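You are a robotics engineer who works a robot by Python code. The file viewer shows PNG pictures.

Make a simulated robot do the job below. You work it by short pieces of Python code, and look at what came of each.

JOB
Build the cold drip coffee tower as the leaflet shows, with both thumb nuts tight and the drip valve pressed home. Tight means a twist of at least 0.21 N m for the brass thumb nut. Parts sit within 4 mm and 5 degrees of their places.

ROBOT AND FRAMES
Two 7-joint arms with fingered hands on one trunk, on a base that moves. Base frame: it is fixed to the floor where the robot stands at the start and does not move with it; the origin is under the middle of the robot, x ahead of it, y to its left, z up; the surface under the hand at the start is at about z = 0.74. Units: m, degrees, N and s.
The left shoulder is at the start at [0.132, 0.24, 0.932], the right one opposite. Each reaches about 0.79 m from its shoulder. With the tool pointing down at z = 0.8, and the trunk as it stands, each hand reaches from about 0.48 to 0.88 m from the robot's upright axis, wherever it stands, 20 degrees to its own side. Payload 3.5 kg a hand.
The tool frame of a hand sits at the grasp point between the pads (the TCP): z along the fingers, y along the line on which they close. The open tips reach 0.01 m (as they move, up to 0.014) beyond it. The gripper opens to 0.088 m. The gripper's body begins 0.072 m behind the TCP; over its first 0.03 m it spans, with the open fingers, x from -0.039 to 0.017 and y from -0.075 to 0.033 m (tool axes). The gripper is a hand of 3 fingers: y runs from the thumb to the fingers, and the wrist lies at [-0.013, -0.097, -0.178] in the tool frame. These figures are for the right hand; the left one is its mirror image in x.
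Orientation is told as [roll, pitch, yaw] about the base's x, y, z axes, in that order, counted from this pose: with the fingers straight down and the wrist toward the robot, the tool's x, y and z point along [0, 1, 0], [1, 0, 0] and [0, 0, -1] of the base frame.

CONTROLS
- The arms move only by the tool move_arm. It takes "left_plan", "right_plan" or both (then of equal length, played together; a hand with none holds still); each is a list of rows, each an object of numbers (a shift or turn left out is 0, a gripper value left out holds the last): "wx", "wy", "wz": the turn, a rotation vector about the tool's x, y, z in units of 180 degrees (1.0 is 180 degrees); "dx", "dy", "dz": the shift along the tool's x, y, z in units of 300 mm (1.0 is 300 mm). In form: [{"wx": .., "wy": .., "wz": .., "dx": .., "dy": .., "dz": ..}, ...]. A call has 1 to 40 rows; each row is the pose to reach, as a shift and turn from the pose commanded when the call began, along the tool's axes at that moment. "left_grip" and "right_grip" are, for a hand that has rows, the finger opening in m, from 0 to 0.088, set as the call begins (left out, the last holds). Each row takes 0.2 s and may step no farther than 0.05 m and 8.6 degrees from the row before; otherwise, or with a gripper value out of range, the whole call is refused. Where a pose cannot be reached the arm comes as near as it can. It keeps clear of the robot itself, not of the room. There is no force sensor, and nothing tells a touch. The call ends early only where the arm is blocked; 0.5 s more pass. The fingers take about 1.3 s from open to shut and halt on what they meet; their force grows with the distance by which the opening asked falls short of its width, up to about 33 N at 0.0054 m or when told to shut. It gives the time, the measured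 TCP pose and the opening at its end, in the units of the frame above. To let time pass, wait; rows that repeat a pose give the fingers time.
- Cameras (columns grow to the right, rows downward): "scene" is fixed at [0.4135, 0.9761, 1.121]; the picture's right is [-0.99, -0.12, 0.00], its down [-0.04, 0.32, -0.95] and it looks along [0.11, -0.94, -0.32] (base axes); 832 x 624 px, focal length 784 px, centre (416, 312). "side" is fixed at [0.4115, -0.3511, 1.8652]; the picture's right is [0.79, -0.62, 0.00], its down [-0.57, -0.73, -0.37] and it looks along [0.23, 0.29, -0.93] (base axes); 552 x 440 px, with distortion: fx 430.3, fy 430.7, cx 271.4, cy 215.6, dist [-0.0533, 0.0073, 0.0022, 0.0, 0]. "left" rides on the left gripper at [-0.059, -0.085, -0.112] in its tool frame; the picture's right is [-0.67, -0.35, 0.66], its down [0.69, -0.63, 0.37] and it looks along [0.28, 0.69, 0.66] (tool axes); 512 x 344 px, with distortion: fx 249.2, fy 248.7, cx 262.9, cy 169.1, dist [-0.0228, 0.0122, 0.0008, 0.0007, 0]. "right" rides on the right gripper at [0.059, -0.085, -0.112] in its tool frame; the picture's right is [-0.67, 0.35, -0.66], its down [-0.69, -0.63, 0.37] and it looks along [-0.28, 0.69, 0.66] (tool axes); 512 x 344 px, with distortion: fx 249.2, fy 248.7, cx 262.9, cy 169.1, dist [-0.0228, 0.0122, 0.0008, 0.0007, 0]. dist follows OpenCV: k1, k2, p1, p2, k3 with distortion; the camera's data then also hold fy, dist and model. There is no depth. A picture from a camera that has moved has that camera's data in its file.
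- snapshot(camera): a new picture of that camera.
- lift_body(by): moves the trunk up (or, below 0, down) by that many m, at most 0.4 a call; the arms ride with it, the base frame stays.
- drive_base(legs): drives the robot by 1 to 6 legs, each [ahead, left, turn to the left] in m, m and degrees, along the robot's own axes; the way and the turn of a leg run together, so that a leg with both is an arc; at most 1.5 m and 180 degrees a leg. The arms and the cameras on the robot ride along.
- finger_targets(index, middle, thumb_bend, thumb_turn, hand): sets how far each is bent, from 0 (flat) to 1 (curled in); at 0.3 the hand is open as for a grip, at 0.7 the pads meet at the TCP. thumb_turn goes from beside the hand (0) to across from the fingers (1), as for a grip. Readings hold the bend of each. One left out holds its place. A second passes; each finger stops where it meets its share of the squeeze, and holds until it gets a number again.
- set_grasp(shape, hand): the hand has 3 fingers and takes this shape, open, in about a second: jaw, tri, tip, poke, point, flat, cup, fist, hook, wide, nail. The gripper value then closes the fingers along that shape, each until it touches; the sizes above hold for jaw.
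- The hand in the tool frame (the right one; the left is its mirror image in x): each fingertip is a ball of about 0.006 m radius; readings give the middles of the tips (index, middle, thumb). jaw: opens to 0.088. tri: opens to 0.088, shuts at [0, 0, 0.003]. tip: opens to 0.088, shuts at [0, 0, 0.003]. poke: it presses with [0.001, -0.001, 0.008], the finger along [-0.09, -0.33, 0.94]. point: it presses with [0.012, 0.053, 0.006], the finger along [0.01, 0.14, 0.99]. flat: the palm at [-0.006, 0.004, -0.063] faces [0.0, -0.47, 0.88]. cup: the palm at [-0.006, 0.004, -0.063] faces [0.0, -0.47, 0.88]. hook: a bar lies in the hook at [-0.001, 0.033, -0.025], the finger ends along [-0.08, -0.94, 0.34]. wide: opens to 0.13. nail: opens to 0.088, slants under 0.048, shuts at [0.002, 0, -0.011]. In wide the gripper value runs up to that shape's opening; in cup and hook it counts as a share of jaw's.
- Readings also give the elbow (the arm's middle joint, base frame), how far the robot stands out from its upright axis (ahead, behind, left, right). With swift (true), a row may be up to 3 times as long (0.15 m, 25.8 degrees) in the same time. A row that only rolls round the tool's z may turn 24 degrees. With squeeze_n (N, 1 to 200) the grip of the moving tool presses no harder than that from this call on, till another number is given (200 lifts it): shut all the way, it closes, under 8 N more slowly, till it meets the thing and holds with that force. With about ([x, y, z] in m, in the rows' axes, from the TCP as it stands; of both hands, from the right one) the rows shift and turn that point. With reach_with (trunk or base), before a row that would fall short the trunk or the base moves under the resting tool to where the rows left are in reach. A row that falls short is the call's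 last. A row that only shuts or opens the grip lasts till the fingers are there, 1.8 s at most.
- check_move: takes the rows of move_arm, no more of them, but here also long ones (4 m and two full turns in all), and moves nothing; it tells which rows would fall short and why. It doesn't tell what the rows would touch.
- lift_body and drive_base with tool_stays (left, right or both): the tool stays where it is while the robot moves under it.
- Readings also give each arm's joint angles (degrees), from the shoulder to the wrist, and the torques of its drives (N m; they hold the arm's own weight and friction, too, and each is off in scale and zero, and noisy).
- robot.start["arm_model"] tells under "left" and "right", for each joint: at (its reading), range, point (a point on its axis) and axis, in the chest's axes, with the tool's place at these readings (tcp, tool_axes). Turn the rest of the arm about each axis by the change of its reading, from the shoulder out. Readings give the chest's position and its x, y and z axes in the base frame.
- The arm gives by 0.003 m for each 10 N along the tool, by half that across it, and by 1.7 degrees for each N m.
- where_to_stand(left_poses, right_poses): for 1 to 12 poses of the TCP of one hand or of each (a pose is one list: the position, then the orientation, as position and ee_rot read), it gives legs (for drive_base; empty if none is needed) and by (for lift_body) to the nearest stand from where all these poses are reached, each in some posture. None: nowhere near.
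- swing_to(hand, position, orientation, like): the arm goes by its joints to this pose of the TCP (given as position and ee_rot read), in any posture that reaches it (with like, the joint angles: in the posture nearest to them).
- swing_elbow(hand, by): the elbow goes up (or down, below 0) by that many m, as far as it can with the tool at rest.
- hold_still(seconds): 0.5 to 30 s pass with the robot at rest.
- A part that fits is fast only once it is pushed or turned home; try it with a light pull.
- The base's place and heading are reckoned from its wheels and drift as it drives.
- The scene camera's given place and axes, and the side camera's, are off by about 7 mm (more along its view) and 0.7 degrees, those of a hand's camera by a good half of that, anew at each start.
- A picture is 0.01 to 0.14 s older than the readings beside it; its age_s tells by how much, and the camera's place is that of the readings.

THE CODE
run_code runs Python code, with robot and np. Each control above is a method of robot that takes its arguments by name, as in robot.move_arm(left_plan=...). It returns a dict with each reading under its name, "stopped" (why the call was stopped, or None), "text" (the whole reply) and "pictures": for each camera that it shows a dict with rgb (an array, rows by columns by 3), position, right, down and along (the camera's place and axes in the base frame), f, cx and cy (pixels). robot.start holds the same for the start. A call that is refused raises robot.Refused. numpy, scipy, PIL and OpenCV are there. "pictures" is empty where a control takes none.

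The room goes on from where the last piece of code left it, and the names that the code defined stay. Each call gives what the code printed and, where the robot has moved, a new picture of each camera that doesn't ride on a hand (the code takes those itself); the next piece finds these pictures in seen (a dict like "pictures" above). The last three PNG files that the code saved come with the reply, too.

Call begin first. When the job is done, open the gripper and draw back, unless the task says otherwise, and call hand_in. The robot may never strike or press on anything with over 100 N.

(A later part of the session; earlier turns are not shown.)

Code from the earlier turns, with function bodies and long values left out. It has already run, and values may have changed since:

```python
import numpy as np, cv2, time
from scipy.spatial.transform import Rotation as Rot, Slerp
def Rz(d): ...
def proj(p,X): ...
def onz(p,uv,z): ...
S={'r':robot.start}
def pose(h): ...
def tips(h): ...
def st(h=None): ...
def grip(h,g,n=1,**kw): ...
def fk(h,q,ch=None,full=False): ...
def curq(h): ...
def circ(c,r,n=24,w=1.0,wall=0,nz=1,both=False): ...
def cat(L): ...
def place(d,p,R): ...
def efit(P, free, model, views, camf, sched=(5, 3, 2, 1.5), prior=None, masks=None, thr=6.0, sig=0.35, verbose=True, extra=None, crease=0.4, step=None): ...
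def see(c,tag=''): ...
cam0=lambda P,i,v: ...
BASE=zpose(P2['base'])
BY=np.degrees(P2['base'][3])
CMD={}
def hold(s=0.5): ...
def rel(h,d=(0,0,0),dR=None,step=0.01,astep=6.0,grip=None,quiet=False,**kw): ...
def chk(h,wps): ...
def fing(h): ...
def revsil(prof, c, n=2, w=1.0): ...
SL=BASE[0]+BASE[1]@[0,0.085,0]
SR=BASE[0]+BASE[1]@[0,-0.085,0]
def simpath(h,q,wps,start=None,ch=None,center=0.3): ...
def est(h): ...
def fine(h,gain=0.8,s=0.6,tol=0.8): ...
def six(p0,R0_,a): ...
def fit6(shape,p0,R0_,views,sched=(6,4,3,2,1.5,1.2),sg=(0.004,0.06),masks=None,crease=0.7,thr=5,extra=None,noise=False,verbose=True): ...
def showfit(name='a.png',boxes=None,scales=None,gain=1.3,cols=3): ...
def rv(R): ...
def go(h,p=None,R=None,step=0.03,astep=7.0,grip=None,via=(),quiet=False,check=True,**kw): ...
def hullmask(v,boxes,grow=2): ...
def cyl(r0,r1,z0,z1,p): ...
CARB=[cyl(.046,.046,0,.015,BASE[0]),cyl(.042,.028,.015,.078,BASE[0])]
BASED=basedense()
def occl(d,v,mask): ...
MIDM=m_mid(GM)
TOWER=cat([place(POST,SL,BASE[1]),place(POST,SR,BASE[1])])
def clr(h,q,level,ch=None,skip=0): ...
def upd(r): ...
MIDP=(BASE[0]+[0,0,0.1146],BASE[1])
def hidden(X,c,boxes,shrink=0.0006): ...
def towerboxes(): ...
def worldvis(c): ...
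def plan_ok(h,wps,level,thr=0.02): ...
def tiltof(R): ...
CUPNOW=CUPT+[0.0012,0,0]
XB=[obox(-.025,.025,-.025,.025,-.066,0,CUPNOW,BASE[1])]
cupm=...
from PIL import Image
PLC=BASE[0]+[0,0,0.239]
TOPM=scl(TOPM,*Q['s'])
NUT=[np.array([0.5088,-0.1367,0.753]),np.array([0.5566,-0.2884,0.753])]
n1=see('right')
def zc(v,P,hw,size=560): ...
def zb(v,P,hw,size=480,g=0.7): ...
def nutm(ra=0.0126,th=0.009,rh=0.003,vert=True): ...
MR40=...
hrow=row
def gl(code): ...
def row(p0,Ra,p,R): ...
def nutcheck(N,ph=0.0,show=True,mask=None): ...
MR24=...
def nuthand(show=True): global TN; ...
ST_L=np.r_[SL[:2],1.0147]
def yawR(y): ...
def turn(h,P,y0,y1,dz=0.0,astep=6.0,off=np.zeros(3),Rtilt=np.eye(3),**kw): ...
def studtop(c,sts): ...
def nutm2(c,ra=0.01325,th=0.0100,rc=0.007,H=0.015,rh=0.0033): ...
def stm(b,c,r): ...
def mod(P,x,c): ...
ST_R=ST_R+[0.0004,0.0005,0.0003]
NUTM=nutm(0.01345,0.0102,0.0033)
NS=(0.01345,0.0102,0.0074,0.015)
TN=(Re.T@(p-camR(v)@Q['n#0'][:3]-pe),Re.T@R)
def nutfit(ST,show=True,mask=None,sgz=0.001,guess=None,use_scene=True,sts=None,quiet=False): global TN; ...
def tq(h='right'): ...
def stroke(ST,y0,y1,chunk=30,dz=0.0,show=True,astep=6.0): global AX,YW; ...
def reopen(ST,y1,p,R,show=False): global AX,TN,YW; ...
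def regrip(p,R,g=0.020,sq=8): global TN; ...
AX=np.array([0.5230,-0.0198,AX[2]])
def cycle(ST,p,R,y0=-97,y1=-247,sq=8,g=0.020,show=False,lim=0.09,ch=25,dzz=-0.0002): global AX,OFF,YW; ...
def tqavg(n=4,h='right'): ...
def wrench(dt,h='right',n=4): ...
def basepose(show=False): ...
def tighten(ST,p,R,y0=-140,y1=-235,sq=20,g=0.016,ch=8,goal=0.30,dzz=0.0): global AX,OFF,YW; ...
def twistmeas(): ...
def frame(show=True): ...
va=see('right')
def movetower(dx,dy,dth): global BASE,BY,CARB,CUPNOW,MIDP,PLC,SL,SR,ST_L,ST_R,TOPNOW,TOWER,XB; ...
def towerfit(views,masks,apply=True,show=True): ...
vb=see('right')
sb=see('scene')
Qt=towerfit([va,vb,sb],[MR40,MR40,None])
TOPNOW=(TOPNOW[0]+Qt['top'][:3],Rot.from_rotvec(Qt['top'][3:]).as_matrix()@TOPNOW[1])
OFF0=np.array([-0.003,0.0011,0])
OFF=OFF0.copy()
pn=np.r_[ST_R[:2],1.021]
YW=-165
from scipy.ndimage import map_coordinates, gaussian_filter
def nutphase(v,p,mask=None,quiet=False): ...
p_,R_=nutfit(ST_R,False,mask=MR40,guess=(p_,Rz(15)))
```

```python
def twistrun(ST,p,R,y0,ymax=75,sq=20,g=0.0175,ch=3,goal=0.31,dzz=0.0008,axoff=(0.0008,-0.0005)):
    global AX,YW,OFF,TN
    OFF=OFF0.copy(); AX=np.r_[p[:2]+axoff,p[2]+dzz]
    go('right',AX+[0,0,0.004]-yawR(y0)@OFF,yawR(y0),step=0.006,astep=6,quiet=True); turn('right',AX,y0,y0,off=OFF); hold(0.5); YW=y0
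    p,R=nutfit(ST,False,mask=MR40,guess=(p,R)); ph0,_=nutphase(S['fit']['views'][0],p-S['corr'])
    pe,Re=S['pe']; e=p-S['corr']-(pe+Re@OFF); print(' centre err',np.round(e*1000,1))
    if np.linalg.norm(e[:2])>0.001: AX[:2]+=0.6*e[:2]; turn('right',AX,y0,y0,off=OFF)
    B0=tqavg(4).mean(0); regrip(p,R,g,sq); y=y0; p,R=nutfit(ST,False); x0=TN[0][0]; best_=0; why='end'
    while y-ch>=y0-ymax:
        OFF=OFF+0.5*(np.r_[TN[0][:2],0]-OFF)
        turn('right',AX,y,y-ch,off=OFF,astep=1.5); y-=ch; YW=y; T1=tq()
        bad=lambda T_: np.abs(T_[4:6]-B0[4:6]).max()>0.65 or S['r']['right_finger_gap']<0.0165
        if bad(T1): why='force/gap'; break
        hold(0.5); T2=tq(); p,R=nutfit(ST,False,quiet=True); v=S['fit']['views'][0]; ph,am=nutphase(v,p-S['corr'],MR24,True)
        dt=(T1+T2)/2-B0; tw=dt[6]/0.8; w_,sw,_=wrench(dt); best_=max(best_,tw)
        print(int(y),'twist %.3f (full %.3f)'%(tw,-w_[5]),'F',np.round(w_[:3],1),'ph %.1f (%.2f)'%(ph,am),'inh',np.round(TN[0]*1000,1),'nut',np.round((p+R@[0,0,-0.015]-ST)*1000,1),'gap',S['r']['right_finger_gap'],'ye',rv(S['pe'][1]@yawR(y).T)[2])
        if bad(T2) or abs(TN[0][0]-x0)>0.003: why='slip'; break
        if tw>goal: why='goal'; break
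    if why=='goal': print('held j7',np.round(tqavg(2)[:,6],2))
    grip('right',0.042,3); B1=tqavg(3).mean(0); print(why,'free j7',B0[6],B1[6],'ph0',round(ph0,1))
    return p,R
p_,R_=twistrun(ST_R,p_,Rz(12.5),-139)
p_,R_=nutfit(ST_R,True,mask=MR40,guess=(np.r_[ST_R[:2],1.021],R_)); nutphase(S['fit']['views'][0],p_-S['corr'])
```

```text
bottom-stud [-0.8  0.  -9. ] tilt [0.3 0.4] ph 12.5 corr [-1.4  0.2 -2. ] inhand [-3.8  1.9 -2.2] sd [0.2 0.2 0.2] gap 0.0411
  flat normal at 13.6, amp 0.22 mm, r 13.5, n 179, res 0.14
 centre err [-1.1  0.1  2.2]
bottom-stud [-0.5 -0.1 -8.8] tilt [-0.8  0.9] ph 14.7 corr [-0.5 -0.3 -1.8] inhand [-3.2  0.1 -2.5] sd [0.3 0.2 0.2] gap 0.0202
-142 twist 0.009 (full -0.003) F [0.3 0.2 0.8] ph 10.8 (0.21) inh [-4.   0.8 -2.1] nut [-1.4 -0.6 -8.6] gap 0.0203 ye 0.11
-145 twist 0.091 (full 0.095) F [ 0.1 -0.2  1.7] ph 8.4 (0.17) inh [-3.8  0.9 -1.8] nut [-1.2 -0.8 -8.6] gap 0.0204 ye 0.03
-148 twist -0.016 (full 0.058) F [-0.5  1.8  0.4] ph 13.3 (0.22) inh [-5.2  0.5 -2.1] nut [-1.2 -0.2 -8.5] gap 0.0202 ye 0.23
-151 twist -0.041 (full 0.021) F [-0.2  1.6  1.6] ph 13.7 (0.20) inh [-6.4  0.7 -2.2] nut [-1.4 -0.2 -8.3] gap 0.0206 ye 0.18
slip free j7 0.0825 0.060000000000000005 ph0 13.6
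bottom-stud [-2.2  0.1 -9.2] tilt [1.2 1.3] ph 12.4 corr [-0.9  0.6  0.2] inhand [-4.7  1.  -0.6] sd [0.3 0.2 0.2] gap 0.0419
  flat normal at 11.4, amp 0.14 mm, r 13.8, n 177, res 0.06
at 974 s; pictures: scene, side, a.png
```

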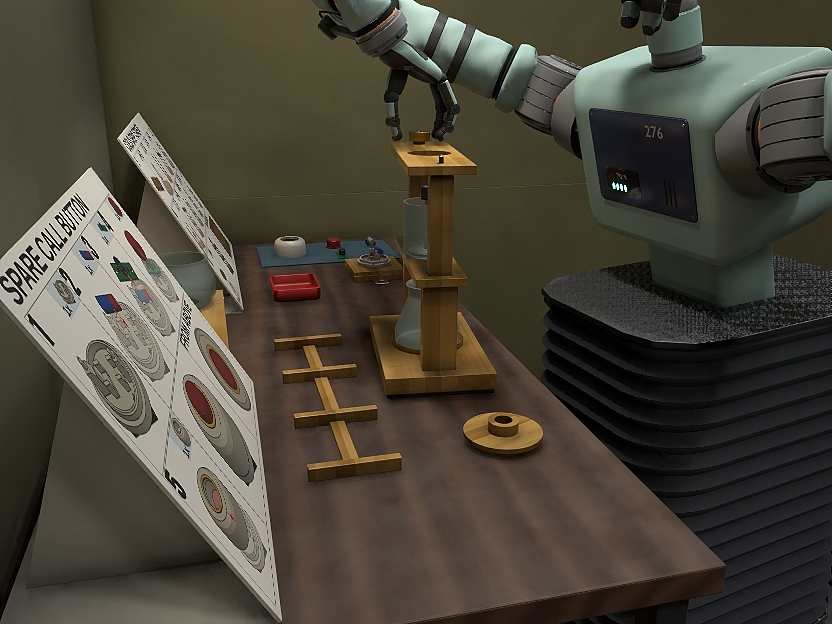

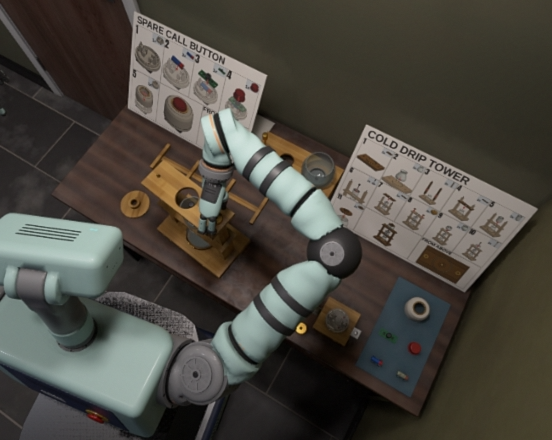

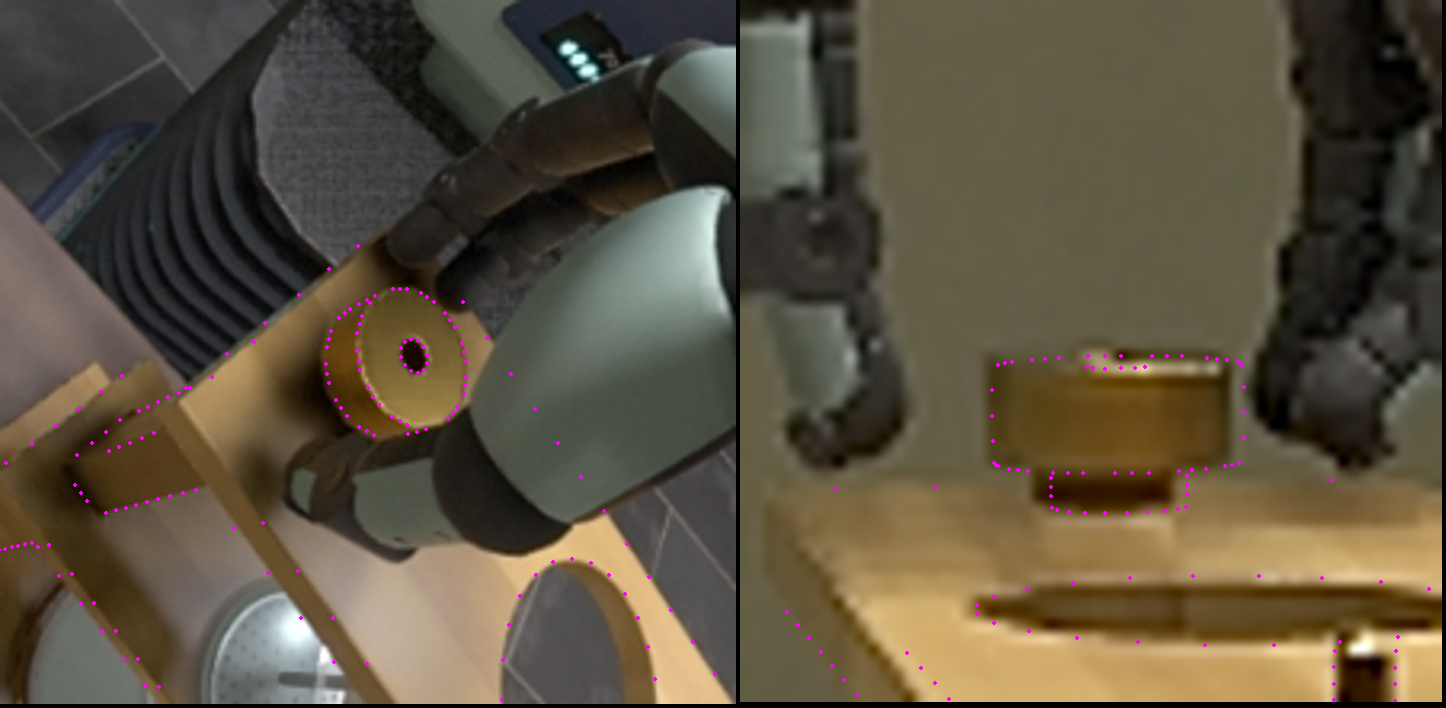

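```python
rel('right',(0,0,0.025),step=0.006); upd(robot.set_grasp(shape='tri',hand='right')); grip('right',0.042,3)
def twistrun(ST,p,R,y0,ymax=75,sq=20,g=0.0175,ch=4,goal=0.27,dzz=0.0008,axoff=(0.0008,-0.0005),ad=0.0,astep=2.0):
    global AX,YW,OFF,TN
    OFF=OFF0.copy(); AX=np.r_[p[:2]+axoff,p[2]+dzz]
    go('right',AX+[0,0,0.004]-yawR(y0)@OFF,yawR(y0),step=0.006,astep=6,quiet=True); turn('right',AX,y0,y0,off=OFF); hold(0.5); YW=y0
    p,R=nutfit(ST,False,mask=MR40,guess=(p,R)); ph0,_=nutphase(S['fit']['views'][0],p-S['corr'])
    pe,Re=S['pe']; e=p-S['corr']-(pe+Re@OFF); print(' centre err',np.round(e*1000,1))
    if np.linalg.norm(e[:2])>0.001: AX[:2]+=0.6*e[:2]; turn('right',AX,y0,y0,off=OFF)
    B0=tqavg(4).mean(0); regrip(p,R,g,sq); y=y0; p,R=nutfit(ST,False); x0=TN[0][0]; best_=0; why='end'
    while y-ch>=y0-ymax:
        OFF=OFF+ad*(np.r_[TN[0][:2],0]-OFF)
        turn('right',AX,y,y-ch,off=OFF,astep=astep); y-=ch; YW=y; T1=tq()
        bad=lambda T_: np.abs(T_[4:6]-B0[4:6]).max()>0.75 or S['r']['right_finger_gap']<0.0165
        if bad(T1): why='force/gap'; break
        hold(0.5); T2=tq(); p,R=nutfit(ST,False,quiet=True); v=S['fit']['views'][0]; ph,am=nutphase(v,p-S['corr'],MR24,True)
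        dt=(T1+T2)/2-B0; tw=dt[6]/0.8; w_,sw,_=wrench(dt); best_=max(best_,tw); pp,RR=pose('right'); tp=(tips('right')-pp)@RR*1000
        print(int(y),'twist %.3f (full %.3f)'%(tw,-w_[5]),'F',np.round(RR.T@w_[:3],1),'ph %.1f'%ph,'inh',np.round(TN[0]*1000,1),'nut',np.round((p+R@[0,0,-0.015]-ST)*1000,1),'gap',S['r']['right_finger_gap'],'ye',rv(S['pe'][1]@yawR(y).T)[2],'tipx',np.round(tp[:,0],1),'y',np.round(tp[:,1],1))
        if bad(T2) or abs(TN[0][0]-x0)>0.003: why='slip'; break
        if max(tw,0.5*(tw-w_[5]))>goal: why='goal'; break
    grip('right',0.042,3); B1=tqavg(3).mean(0); print(why,'free j7',B0[6],B1[6],'ph0',round(ph0,1))
    return p,R
OFF0=np.array([0.0008,0.0011,0])
p_,R_=twistrun(ST_R,np.r_[ST_R[:2],1.0208],Rz(12.5),-139,g=0.016,axoff=(0.0003,-0.0003))
p_,R_=nutfit(ST_R,True,mask=MR40,guess=(np.r_[ST_R[:2],1.021],R_)); nutphase(S['fit']['views'][0],p_-S['corr'])
```

```text
bottom-stud [-1.4  0.1 -9.2] tilt [ 1.2 -0.1] ph 13.6 corr [-0.9  1.3  0. ] inhand [ 0.3  1.4 -1.4] sd [0.3 0.2 0.2] gap 0.0416
  flat normal at 13.3, amp 0.16 mm, r 13.4, n 180, res 0.12
 centre err [-0.5  0.2  1.4]
bottom-stud [-1.1 -0.3 -8.9] tilt [-0.1  0.1] ph 11.3 corr [-0.8  1.3  0.2] inhand [ 0.6  1.4 -2.1] sd [0.3 0.2 0.2] gap 0.0212
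-143 twist -0.009 (full 0.071) F [-1.9 -1.  -0.3] ph 11.3 inh [-0.5  1.5 -1.8] nut [-1.8  0.2 -9.2] gap 0.0203 ye 0.13 tipx [ 7.2 -7.  -1.3] y [ 16.9  16.8 -15.9]
-147 twist 0.016 (full 0.056) F [-1.1 -1.3 -0.6] ph 13.9 inh [-1.   1.8 -2.6] nut [-1.6 -0.1 -8.6] gap 0.0202 ye 0.27 tipx [ 8.1 -7.1 -1.8] y [ 16.3  16.8 -15.8]
-151 twist 0.122 (full 0.126) F [-0.7 -0.9 -3.6] ph 12.2 inh [-0.1  1.7 -1.2] nut [-1.7 -0.1 -8.6] gap 0.02 ye 0.56 tipx [ 7.  -7.  -0.4] y [ 16.8  15.8 -16.1]
-155 twist 0.209 (full 0.223) F [-0.5 -0.2 -2.5] ph 10.6 inh [ 2.2  1.2 -0.7] nut [ 0.9 -0.5 -9.3] gap 0.0199 ye 0.42 tipx [ 6.1 -7.2 -0.4] y [ 16.7  15.2 -16.1]
-159 twist 0.184 (full 0.145) F [ 0.4  0.  -2.5] ph 9.8 inh [ 2.   1.7 -0.6] nut [-1.2 -1.  -8.7] gap 0.0193 ye 0.29 tipx [ 6.1 -7.4 -0.4] y [ 16.7  13.9 -16.1]
-163 twist 0.278 (full 0.252) F [ 0.4  0.  -2.3] ph 9.3 inh [1.5 2.8 1.3] nut [-0.7 -1.1 -9.3] gap 0.0193 ye 0.56 tipx [ 7.3 -7.2 -0.9] y [ 16.2  14.9 -16.6]
goal free j7 0.0725 0.08 ph0 13.3
bottom-stud [-0.8 -0.6 -8.8] tilt [-1.3 -1.1] ph 12.3 corr [-1.4 -0.2 -0.9] inhand [ 1.1  0.9 -0.5] sd [0.2 0.2 0.2] gap 0.0424
  flat normal at 12.4, amp 0.17 mm, r 13.3, n 180, res 0.05
at 997 s; pictures: scene, side, a.png
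```

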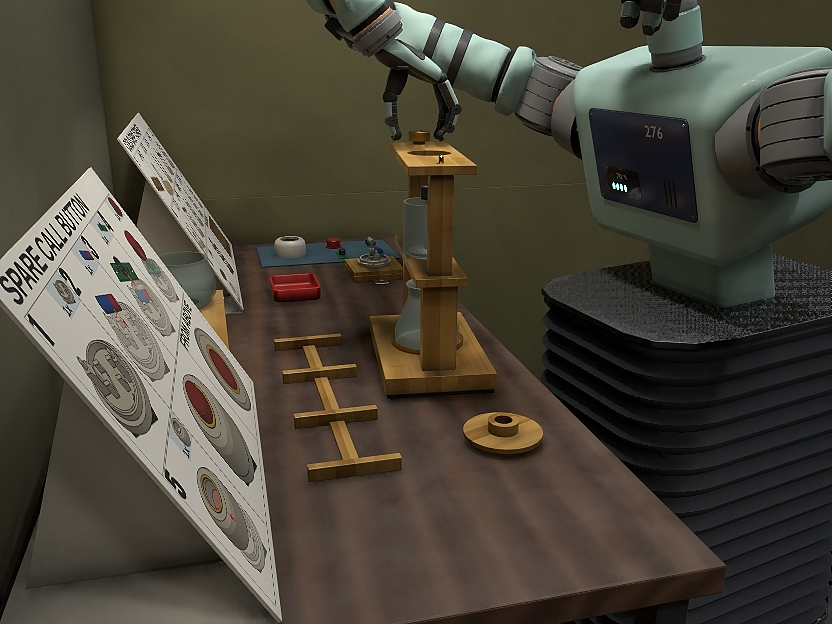

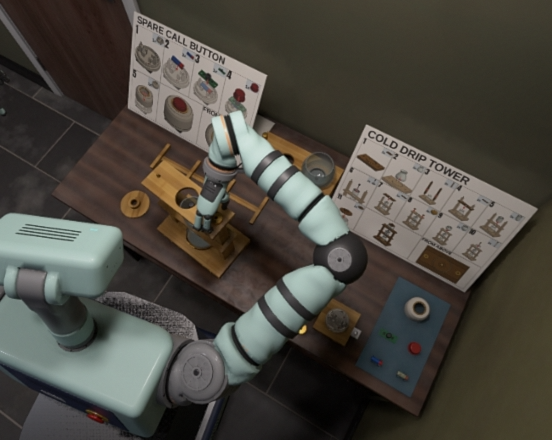

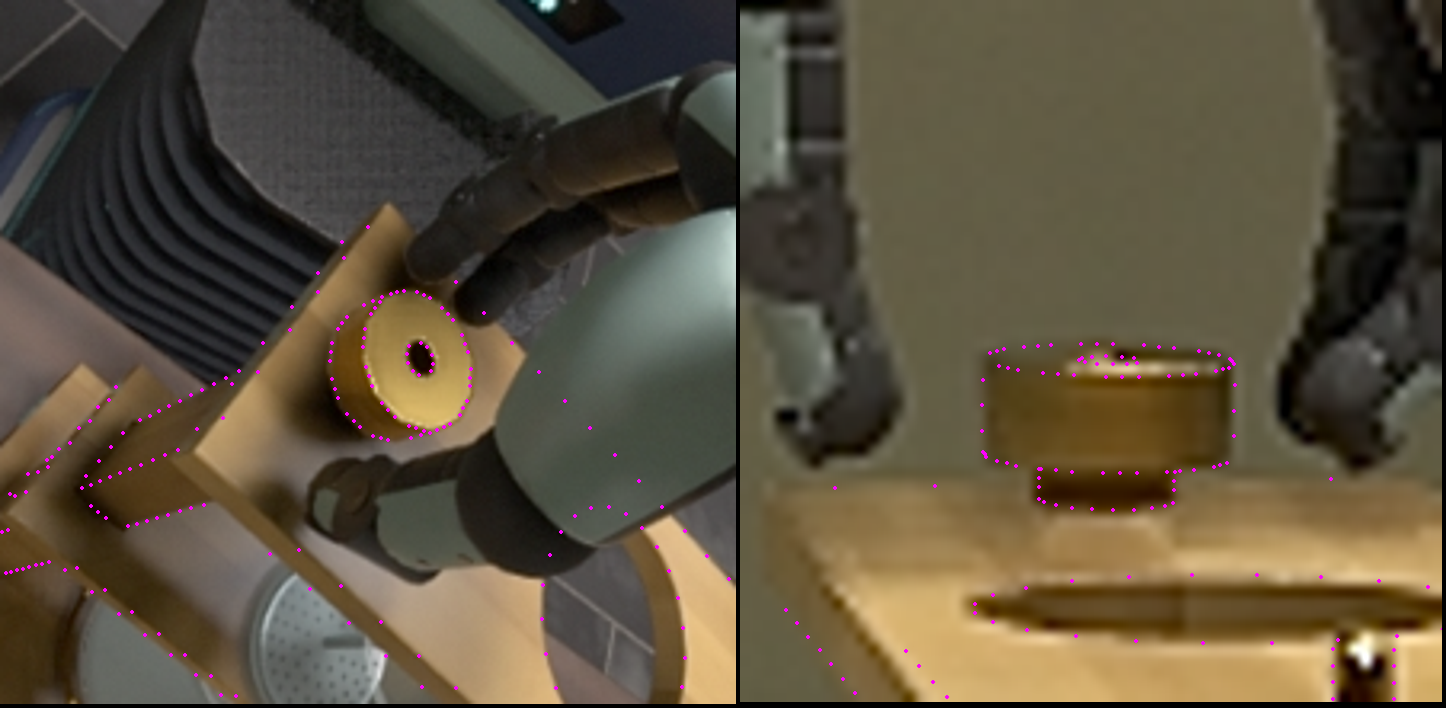

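```python
rel('right',(0,0,0.02),step=0.005); rel('right',(0,0,0.04),step=0.015)
NUT[1][2]=0.755
Rn=yawR(-170)
wps=[(np.array([0.56,-0.15,1.07]),Rn),(np.r_[NUT[1][:2],1.0],Rn),(NUT[1]+[0,0,0.12],Rn),(NUT[1]+[0,0,0.04],Rn),(NUT[1],Rn)]
for x in simpath('right',curq('right'),wps): print(x, np.round(clr('right',np.array(x[0],float),2),3), np.round(fk('right',np.array(x[0],float),None,True)[2][3],2))
ok=plan_ok('right',wps,2); t=chk('right',wps); print(t)
if ok and 'every row' in t:
    go('right',*wps[2],via=wps[:2]); hold(0.5); m1=see('right'); st('right')
    hrow([Image.fromarray(m1['rgb']).resize((1024,688),Image.LANCZOS),zc(m1,NUT[1],30,688)])
```

```text
([124, 87, -81, 108, -80, 141, 28], np.float64(0.0)) [0.108 0.32 ] [ 0.59 -0.39  1.18]
([113, 115, -82, 124, -98, 151, 1], np.float64(0.0)) [0.214 0.334] [ 0.51 -0.5   1.14]
([95, 113, -90, 129, -89, 115, 16], np.float64(0.0)) [0.197 0.272] [ 0.52 -0.5   1.14]
([85, 106, -94, 127, -89, 97, 21], np.float64(0.0)) [0.191 0.239] [ 0.55 -0.48  1.12]
([79, 102, -95, 125, -90, 90, 23], np.float64(0.0)) [0.191 0.222] [ 0.56 -0.47  1.1 ]
  planned clearance tower/leaflets [0.054 0.22 ] [  94.  101. -111.  124.  -88.   87.   23.]
every row is in reach
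right fingertips at the last pose, as now bent (base frame): [[0.527, -0.304, 0.749], [0.525, -0.289, 0.75], [0.58, -0.287, 0.751]]
right p [0.5556, -0.29, 0.8727] rpy [0.0, 0.0, -170.031] gap 0.0424 tri bend [0.51, 0.51, 0.5, 1.0] 
   q [98.3, 113.8, -93.0, 129.8, -89.5, 114.4, 15.4] tq [4.89, 2.83, 4.8, -0.21, 0.27, 0.32, 0.07] elb [0.514, -0.499, 1.135]
   t 1004.3 base [0.1182, -0.1296, 31.6] chest [0.1687, -0.1018, 1.0453]
at 1004 s; pictures: scene, side, a.png
```

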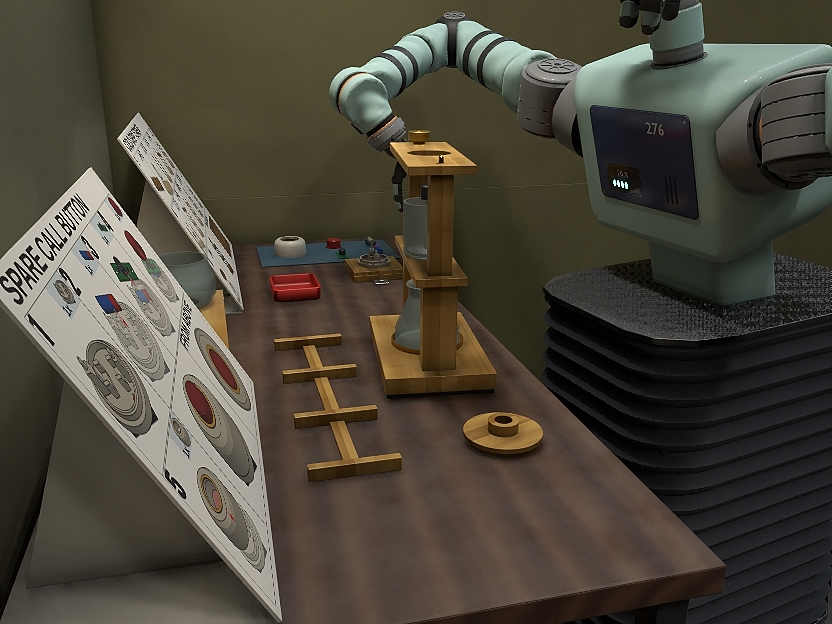

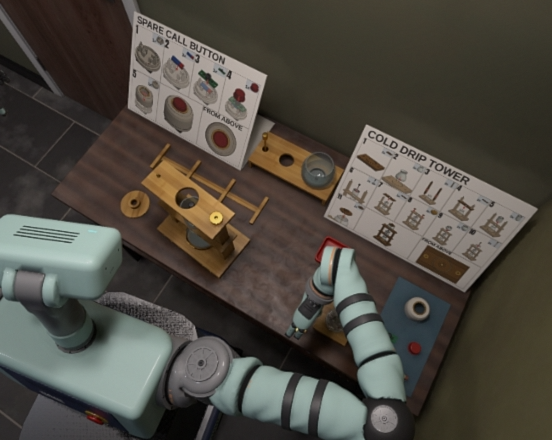

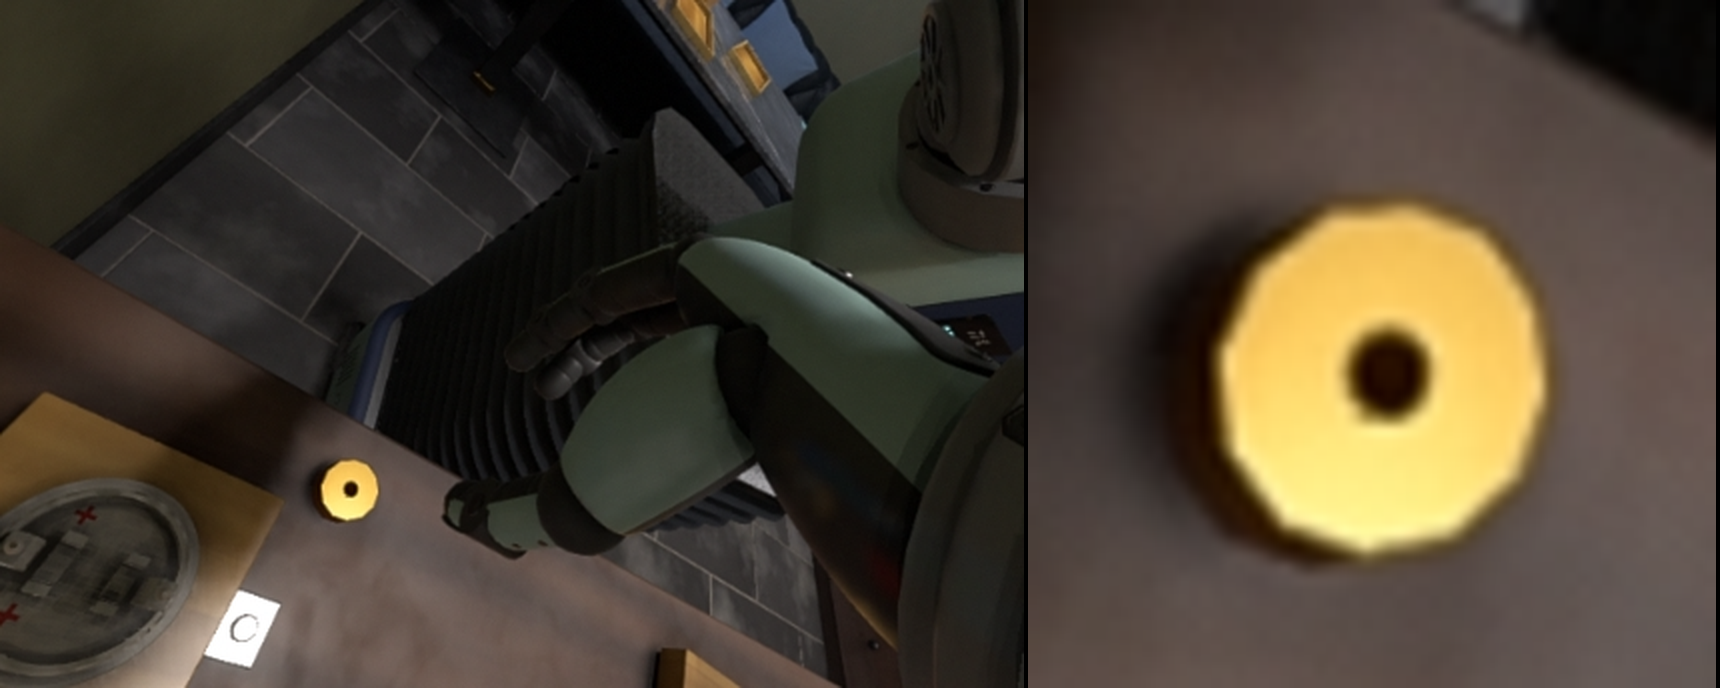

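```python
p_,R_=fit6(NUTM,NUT[1],Rz(0),[m1],masks=[MR40],sched=(5,4,3,2,1.5,1.2),sg=[0.004,0.004,0.0003,0.002,0.002,0.2],thr=3)
ph,_=nutphase(m1,p_); print(p_-NUT[1]); NUT[1]=p_.copy(); PH2=ph
for z in(0.755,0.765):
    print(z,[np.round((np.ravel(onz(m1,uv,z))-NUT[1])[:2]*1000) for uv in[(141,249),(23,196),(95,340)]], np.round((np.ravel(onz(m1,(140,301),0.742))-NUT[1])[:2]*1000))
```

```text
n 50 med|r| 0.298 inl 0.94
  flat normal at 25.3, amp 0.16 mm, r 13.3, n 180, res 0.06
[ 0.0007  0.001  -0.    ]
0.755 [array([ 24., -18.]), array([  56., -100.]), array([83.,  8.])] [47. 16.]
0.765 [array([ 27., -19.]), array([ 58., -97.]), array([83.,  6.])] [47. 16.]
at 1004 s; pictures: none, as the robot has not moved
```

```python
Rn=yawR(-154.7); OFF=np.array([0.0003,0.001,0])
print(chk('right',[(NUT[1]+[0,0,0.02],Rn),(NUT[1],Rn)]))
go('right',NUT[1]+[0,0,0.018]-Rn@OFF,Rn,step=0.015,astep=4,grip=0.039); fine('right')
p_,R_,pe=nutcheck(NUT[1],PH2)
```

```text
every row is in reach
right fingertips at the last pose, as now bent (base frame): [[0.532, -0.309, 0.749], [0.526, -0.295, 0.75], [0.579, -0.278, 0.751]]
  off by [ 3.  -0.  -2.9] [-0.14 -0.18 -0.13]
  fine [ 2.5  0.3 -3.2] [-0.05 -0.25 -0.15] -> [ 0.4  0.2 -0.5] [0.19 0.08 0.12]
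nut seen [ 1.3 -1.2 -0.1] ph 25.0 tcp-nut [-0.1  2.1 17.5]
tips rel nut (tool axes xy, up) [[5.0, 24.2, 14.6], [-8.4, 25.6, 14.8], [-1.8, -27.1, 12.8]]
at 1008 s; pictures: scene, side, a.png
```

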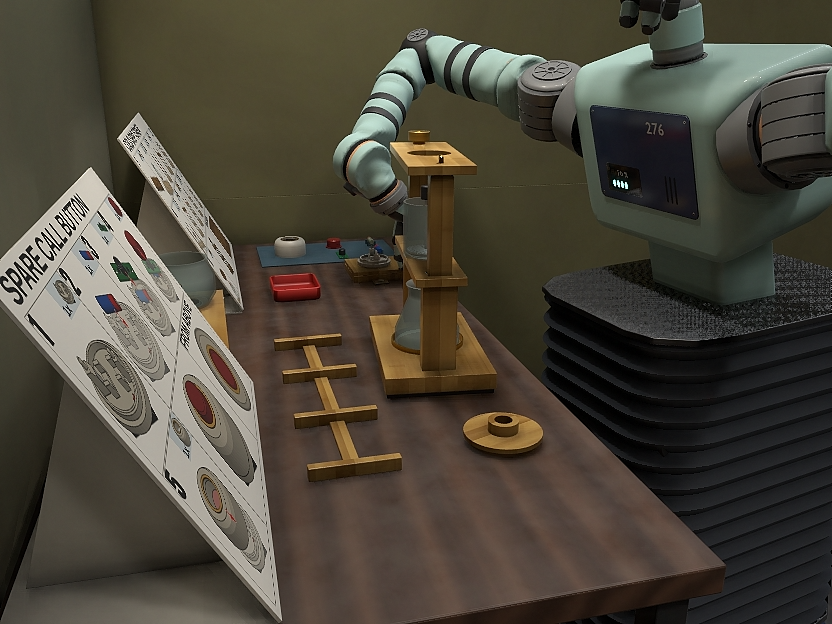

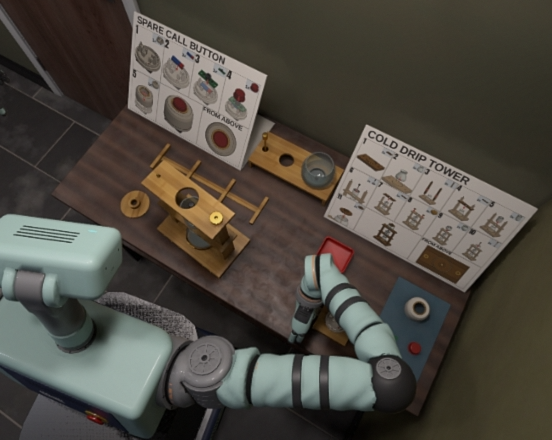

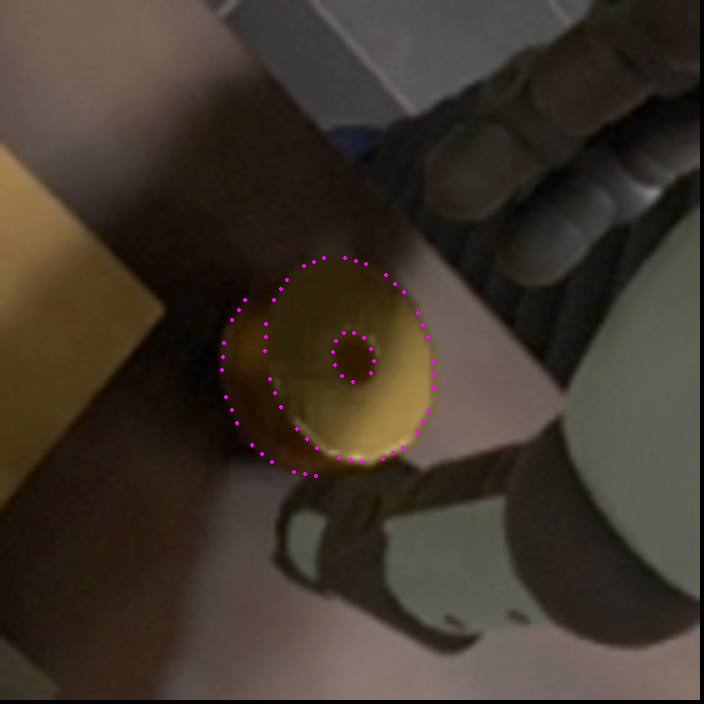

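```python
rel('right',Rn@[0.0014,0,0]+[0,0,-0.0185],step=0.004); hold(0.6); print(pose('right')[0],CMD['right'][0])
p_,R_,pe=nutcheck(NUT[1],PH2,show=False)
for g in (0.030,0.0205):
    grip('right',g,3,squeeze_n=8); hold(0.5); fing('right')
p_,R_,pe=nutcheck(NUT[1],PH2,mask=MR24,show=False)
pe,Re,v=est('right'); TN=(Re.T@(p_-pe),Re.T@R_)
rel('right',(0,0,0.012),step=0.003); hold(0.6); nuthand()
```

```text
[ 0.5581 -0.2888  0.7543] [ 0.5587 -0.2879  0.7545]
nut seen [-0.9 -0.5  0.3] ph 24.9 tcp-nut [ 1.1 -0.3  0. ]
tips rel nut (tool axes xy, up) [[7.8, 24.2, -2.9], [-5.6, 25.6, -2.7], [1.0, -27.1, -4.7]]
  gap 0.0291 bend [0.56, 0.56, 0.57, 1.0] tips [[0.0069, 0.0216, 0.0028], [-0.0074, 0.0203, 0.0035], [-0.0004, -0.0214, 0.0024]]
  gap 0.0219 bend [0.6, 0.6, 0.59, 1.0] tips [[0.0067, 0.0172, 0.0047], [-0.0069, 0.0174, 0.0032], [0.0, -0.0166, 0.0027]]
nut seen [-1.6 -0.7  0.2] ph 24.2 tcp-nut [ 1.8 -0.1  0.1]
tips rel nut (tool axes xy, up) [[7.6, 15.6, -4.6], [-6.0, 15.8, -3.1], [0.9, -18.2, -2.6]]
nut in hand [-0.9  0.2  0.1] tilt [-1.4 -0.6] gap 0.0217
at 1015 s; pictures: scene, side, a.png
```

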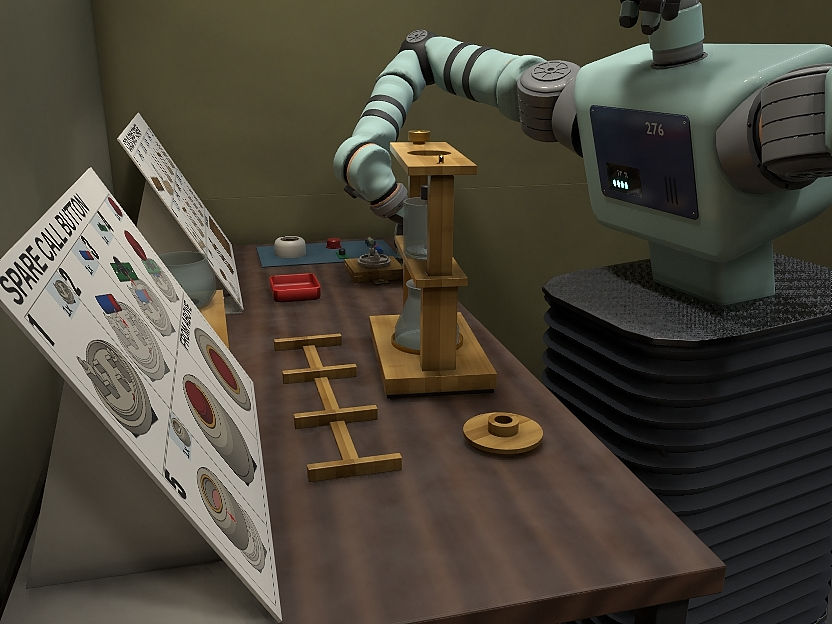

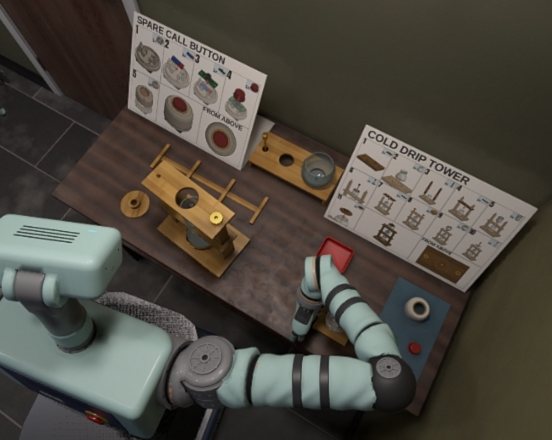

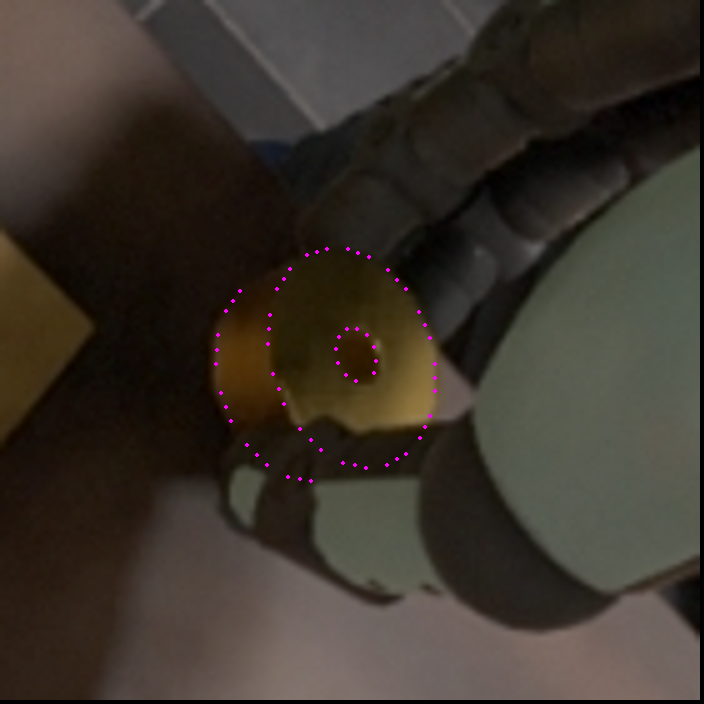

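```python
Rn2=yawR(-190)
wps=[(NUT[1]+[0,0,0.10],Rn),(np.r_[NUT[1][:2],0.98],yawR(-175)),(np.array([0.56,-0.15,1.075]),Rn2),(np.r_[ST_R[:2],1.075],Rn2),(ST_L+[0,0,0.055],Rn2)]
ok=plan_ok('right',wps,2); t=chk('right',wps); print(t)
if ok and 'every row' in t:
    go('right',*wps[-1],via=wps[:-1],step=0.022); hold(0.5); st('right'); nuthand(False)
    P_=ST_L+[0,0,0.008]; ys=list(range(-190,-59,20))
    for y,x in zip(ys,simpath('right',curq('right'),[(P_,yawR(y)) for y in ys])): print('  ',y,x,np.round(fk('right',np.array(x[0],float),None,True)[2][3],2))
    print(chk('right',[(P_,yawR(y)) for y in ys]))
    print(chk('right',[(P_,yawR(y)) for y in range(-190,-291,-10)]))
```

```text
planned clearance tower/leaflets [0.041 0.234] [126.  37. -75.  72. -68. 108.  76.]
every row is in reach
right fingertips at the last pose, as now bent (base frame): [[0.463, 0.137, 1.069], [0.465, 0.152, 1.069], [0.498, 0.138, 1.07]]
right p [0.4824, 0.144, 1.0713] rpy [-0.2, 0.1, 170.269] gap 0.0212 tri bend [0.6, 0.6, 0.6, 1.0] 
   q [128.3, 39.1, -76.8, 74.2, -65.7, 107.0, 76.3] tq [14.09, 4.82, 5.61, -1.53, 0.38, 0.16, 0.05] elb [0.588, -0.144, 1.188]
   t 1023.8 base [0.1183, -0.1296, 31.6] chest [0.171, -0.0977, 1.0422]
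nut in hand [-0.6  0.4  0.1] tilt [-3.3 -0.2] gap 0.0212
   -190 ([122, 39, -77, 79, -67, 100, 79], np.float64(0.0)) [ 0.6  -0.14  1.16]
   -170 ([125, 33, -81, 69, -71, 118, 50], np.float64(0.0)) [ 0.58 -0.11  1.16]
   -150 ([131, 26, -90, 61, -78, 136, 18], np.float64(0.0)) [ 0.55 -0.08  1.18]
   -130 ([138, 20, -103, 56, -85, 150, -18], np.float64(0.0)) [ 0.52 -0.06  1.2 ]
   -110 ([146, 14, -116, 55, -89, 157, -49], np.float64(0.0)) [ 0.48 -0.05  1.22]
   -90 ([151, 11, -119, 59, -91, 153, -66], np.float64(0.0)) [ 0.45 -0.04  1.24]
   -70 ([153, 13, -115, 66, -95, 144, -73], np.float64(0.0)) [ 0.45 -0.05  1.25]
every row is in reach
right fingertips at the last pose, as now bent (base frame): [[0.493, 0.129, 1.022], [0.479, 0.124, 1.021], [0.476, 0.158, 1.023]]
right hand would fall short: row 11 (row 11: joint 5, 7 at its end (1 is at the shoulder); short by 0.001 m and 9.0 degrees; another posture of the arm reaches the last pose; with reach_with the robot looks for a place from which the rows are in reach)
right fingertips at the last pose, as now bent (base frame): [[0.478, 0.16, 1.022], [0.493, 0.155, 1.021], [0.474, 0.126, 1.023]]
at 1024 s; pictures: scene, side
```

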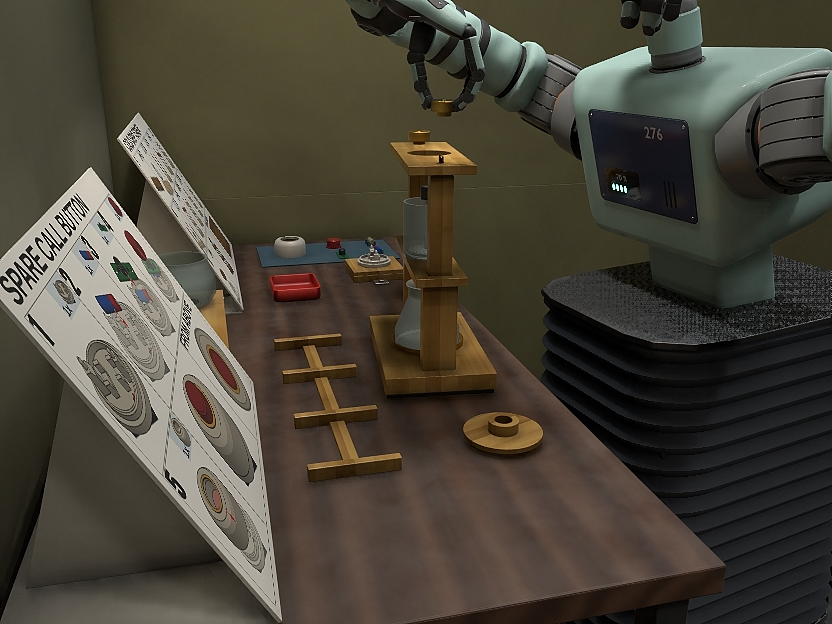

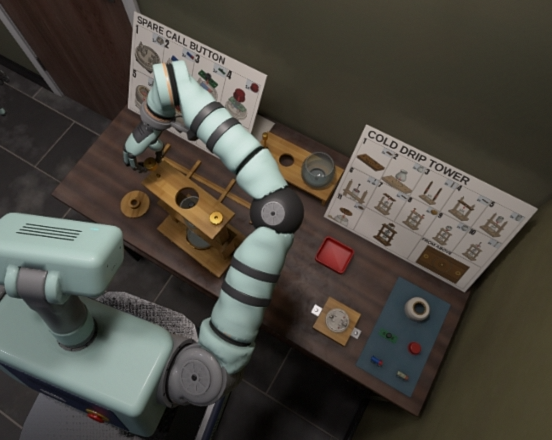

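```python
turn('right',ST_L+[0,0,0.055],-190,-135); YW=-135
rel('right',(0,0,-0.018),step=0.005); hold(0.6)
p_,R_=nutfit(ST_L,False)
def studfit(ST,p_,R_):
    pe,Re,v=est('right'); s=see('scene'); vs_=[v,s]
    PP=dict(a=np.zeros(6),st=np.zeros(3)); fr=dict(a=[0.002,0.002,0.001,0.04,0.04,0.1],st=[0.0015,0.0015,0.0003]); D={}
    for i,x in enumerate(vs_):
        PP[f'n#{i}']=np.zeros(6); fr[f'n#{i}']=[0.0015]*3+[0.002]*3 if i==0 else [0.0005]*6
        D[id(x)]=occl(worldvis(x['position']),x,hullmask(x,[cyl(0.014,0.014,0,-0.015,p_),cyl(0.003,0.003,0,-0.009,ST)],2))
    def mod(P,x,c):
        p,R=six(p_,R_,P['a']); d=place(nutm2(R.T@(c-p),*NS),p,R)
        if x['h']=='scene':
            uu=proj(x,d['X']); u0=proj(x,p)[0]; d['w']=d['w']*((uu[:,0]>u0[0]-7.5)&(uu[:,0]<u0[0]+10))
        b=ST+P['st']
        return cat([d,D[id(x)],place(revsil([(0.00285,-0.008),(0.00285,-0.002)],c-b,n=6),b,np.eye(3)),circ(b-[0,0,0.0012],0.0027,n=16,wall=1,w=0.5 if x['h']!='scene' else 0)])
    Q,sd,M=efit(PP,fr,mod,vs_,cam0,sched=(3,2.5,2,1.5,1.2,1.2),masks=[MR24,None],verbose=True,crease=0.6,thr=3); S['fit']=dict(Q=Q,sd=sd,mod=mod,views=vs_)
    p,R=six(p_,R_,Q['a']); print('stud',Q['st']*1000,sd['st']*1000,'nut',(p+R@[0,0,-0.015]-ST-Q['st'])*1000,tiltof(R))
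    u=proj(s,ST)[0]; w=proj(v,p)[0]; showfit(boxes=[(w[0]-60,w[1]-35,w[0]+30,w[1]+35),(u[0]-27,u[1]-45,u[0]+28,u[1]+13)],scales=[10,12],cols=2)
    return ST+Q['st']
ST_L2=studfit(ST_L,p_,R_)
```

```text
bottom-stud [-2.7 -0.1 24. ] tilt [-0.7 -1.8] ph 12.0 corr [-0.1 -0.1 -0.5] inhand [-0.8 -0.3  0. ] sd [0.2 0.3 0.2] gap 0.021
n 579 med|r| 0.204 inl 0.86
stud [-0.2372  0.5462  0.0324] [0.2418 0.2813 0.2797] nut [-2.6493 -0.2139 23.4719] [ 1.3 -1.6]
at 1029 s; pictures: scene, side, a.png
```

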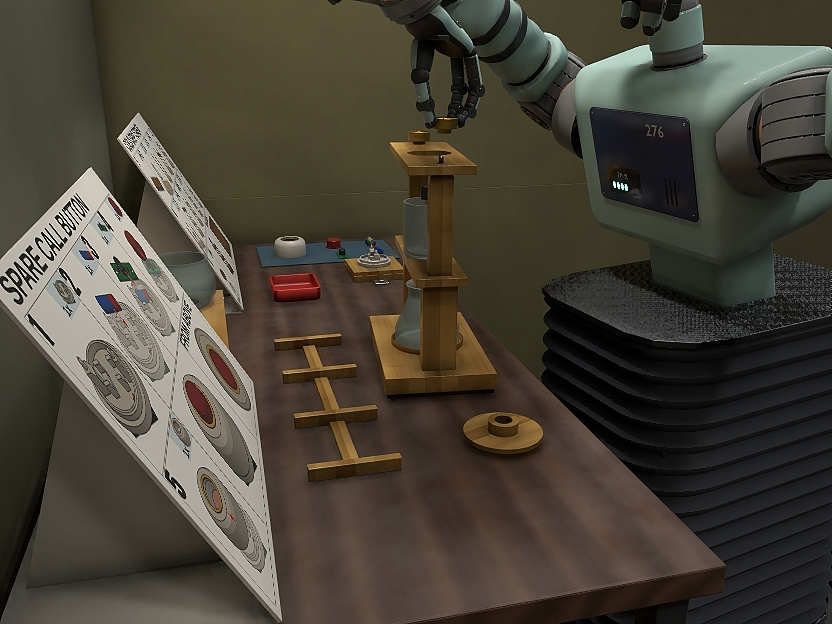

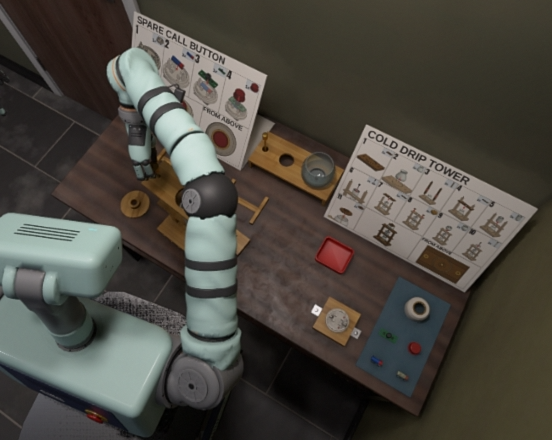

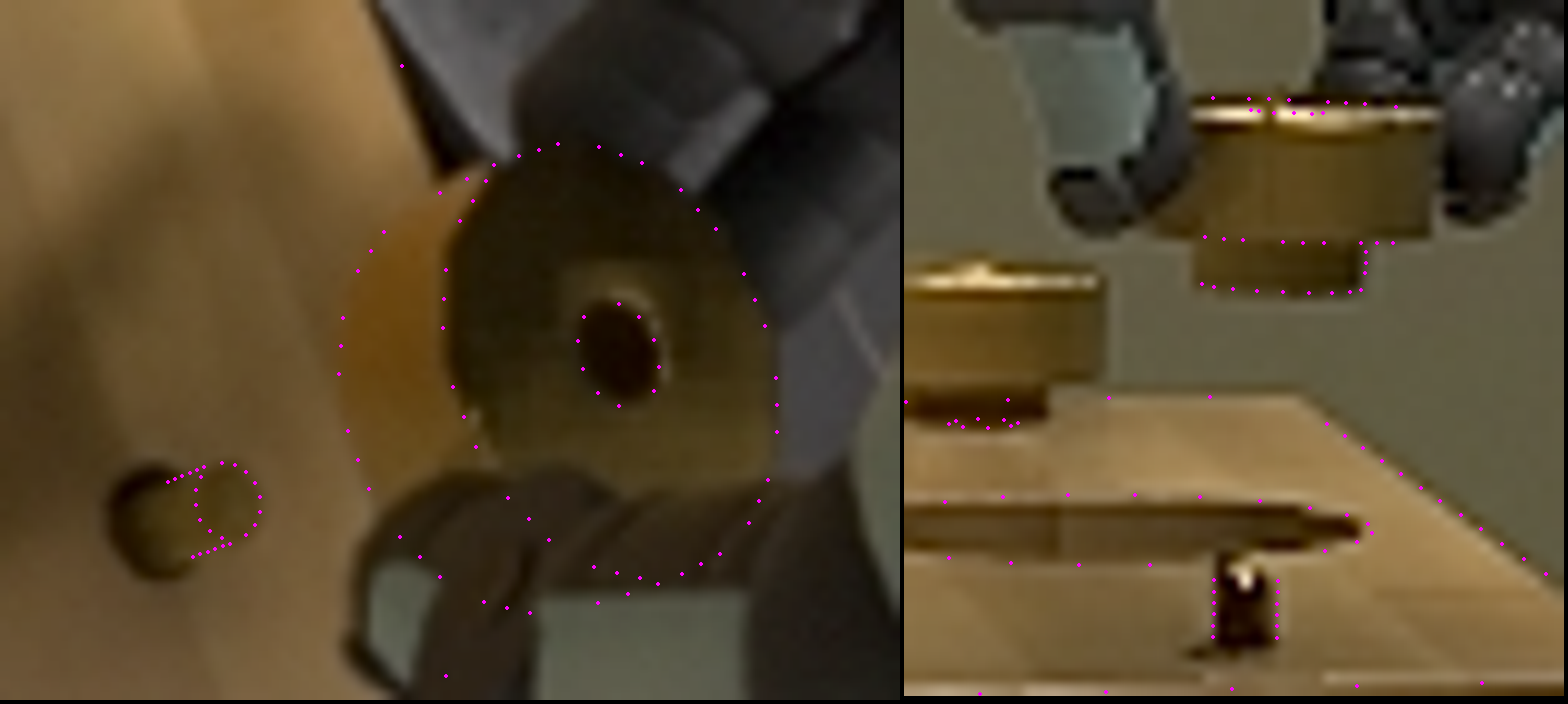

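```python
ST_L=np.r_[ST_L2[:2],1.015]
for zt,gn in((0.008,1.0),(0.004,0.8),(0.002,0.7)):
    b=p_+R_@[0,0,-0.015]; rel('right',(ST_L+[0,0,zt]-b)*[gn,gn,1],step=0.004,quiet=True); hold(0.6)
    p_,R_=nutfit(ST_L,zt==0.002)
```

```text
bottom-stud [ 0.8 -1.2  7.1] tilt [-1.9 -1.8] ph 13.6 corr [-1.   0.6 -0.4] inhand [-0.5 -0.1  0.1] sd [0.2 0.3 0.2] gap 0.0215
bottom-stud [0.2 0.2 3.9] tilt [-2.5 -2.6] ph 13.3 corr [-1.5  1.2 -0.5] inhand [-0.3 -0.6  0.3] sd [0.3 0.3 0.2] gap 0.0208
bottom-stud [-1.1  0.4  2.2] tilt [-0.6 -1.2] ph 12.0 corr [-1.5 -0.3 -0.3] inhand [-0.4  0.2  0.4] sd [0.3 0.3 0.2] gap 0.0216
at 1033 s; pictures: scene, side, a.png
```

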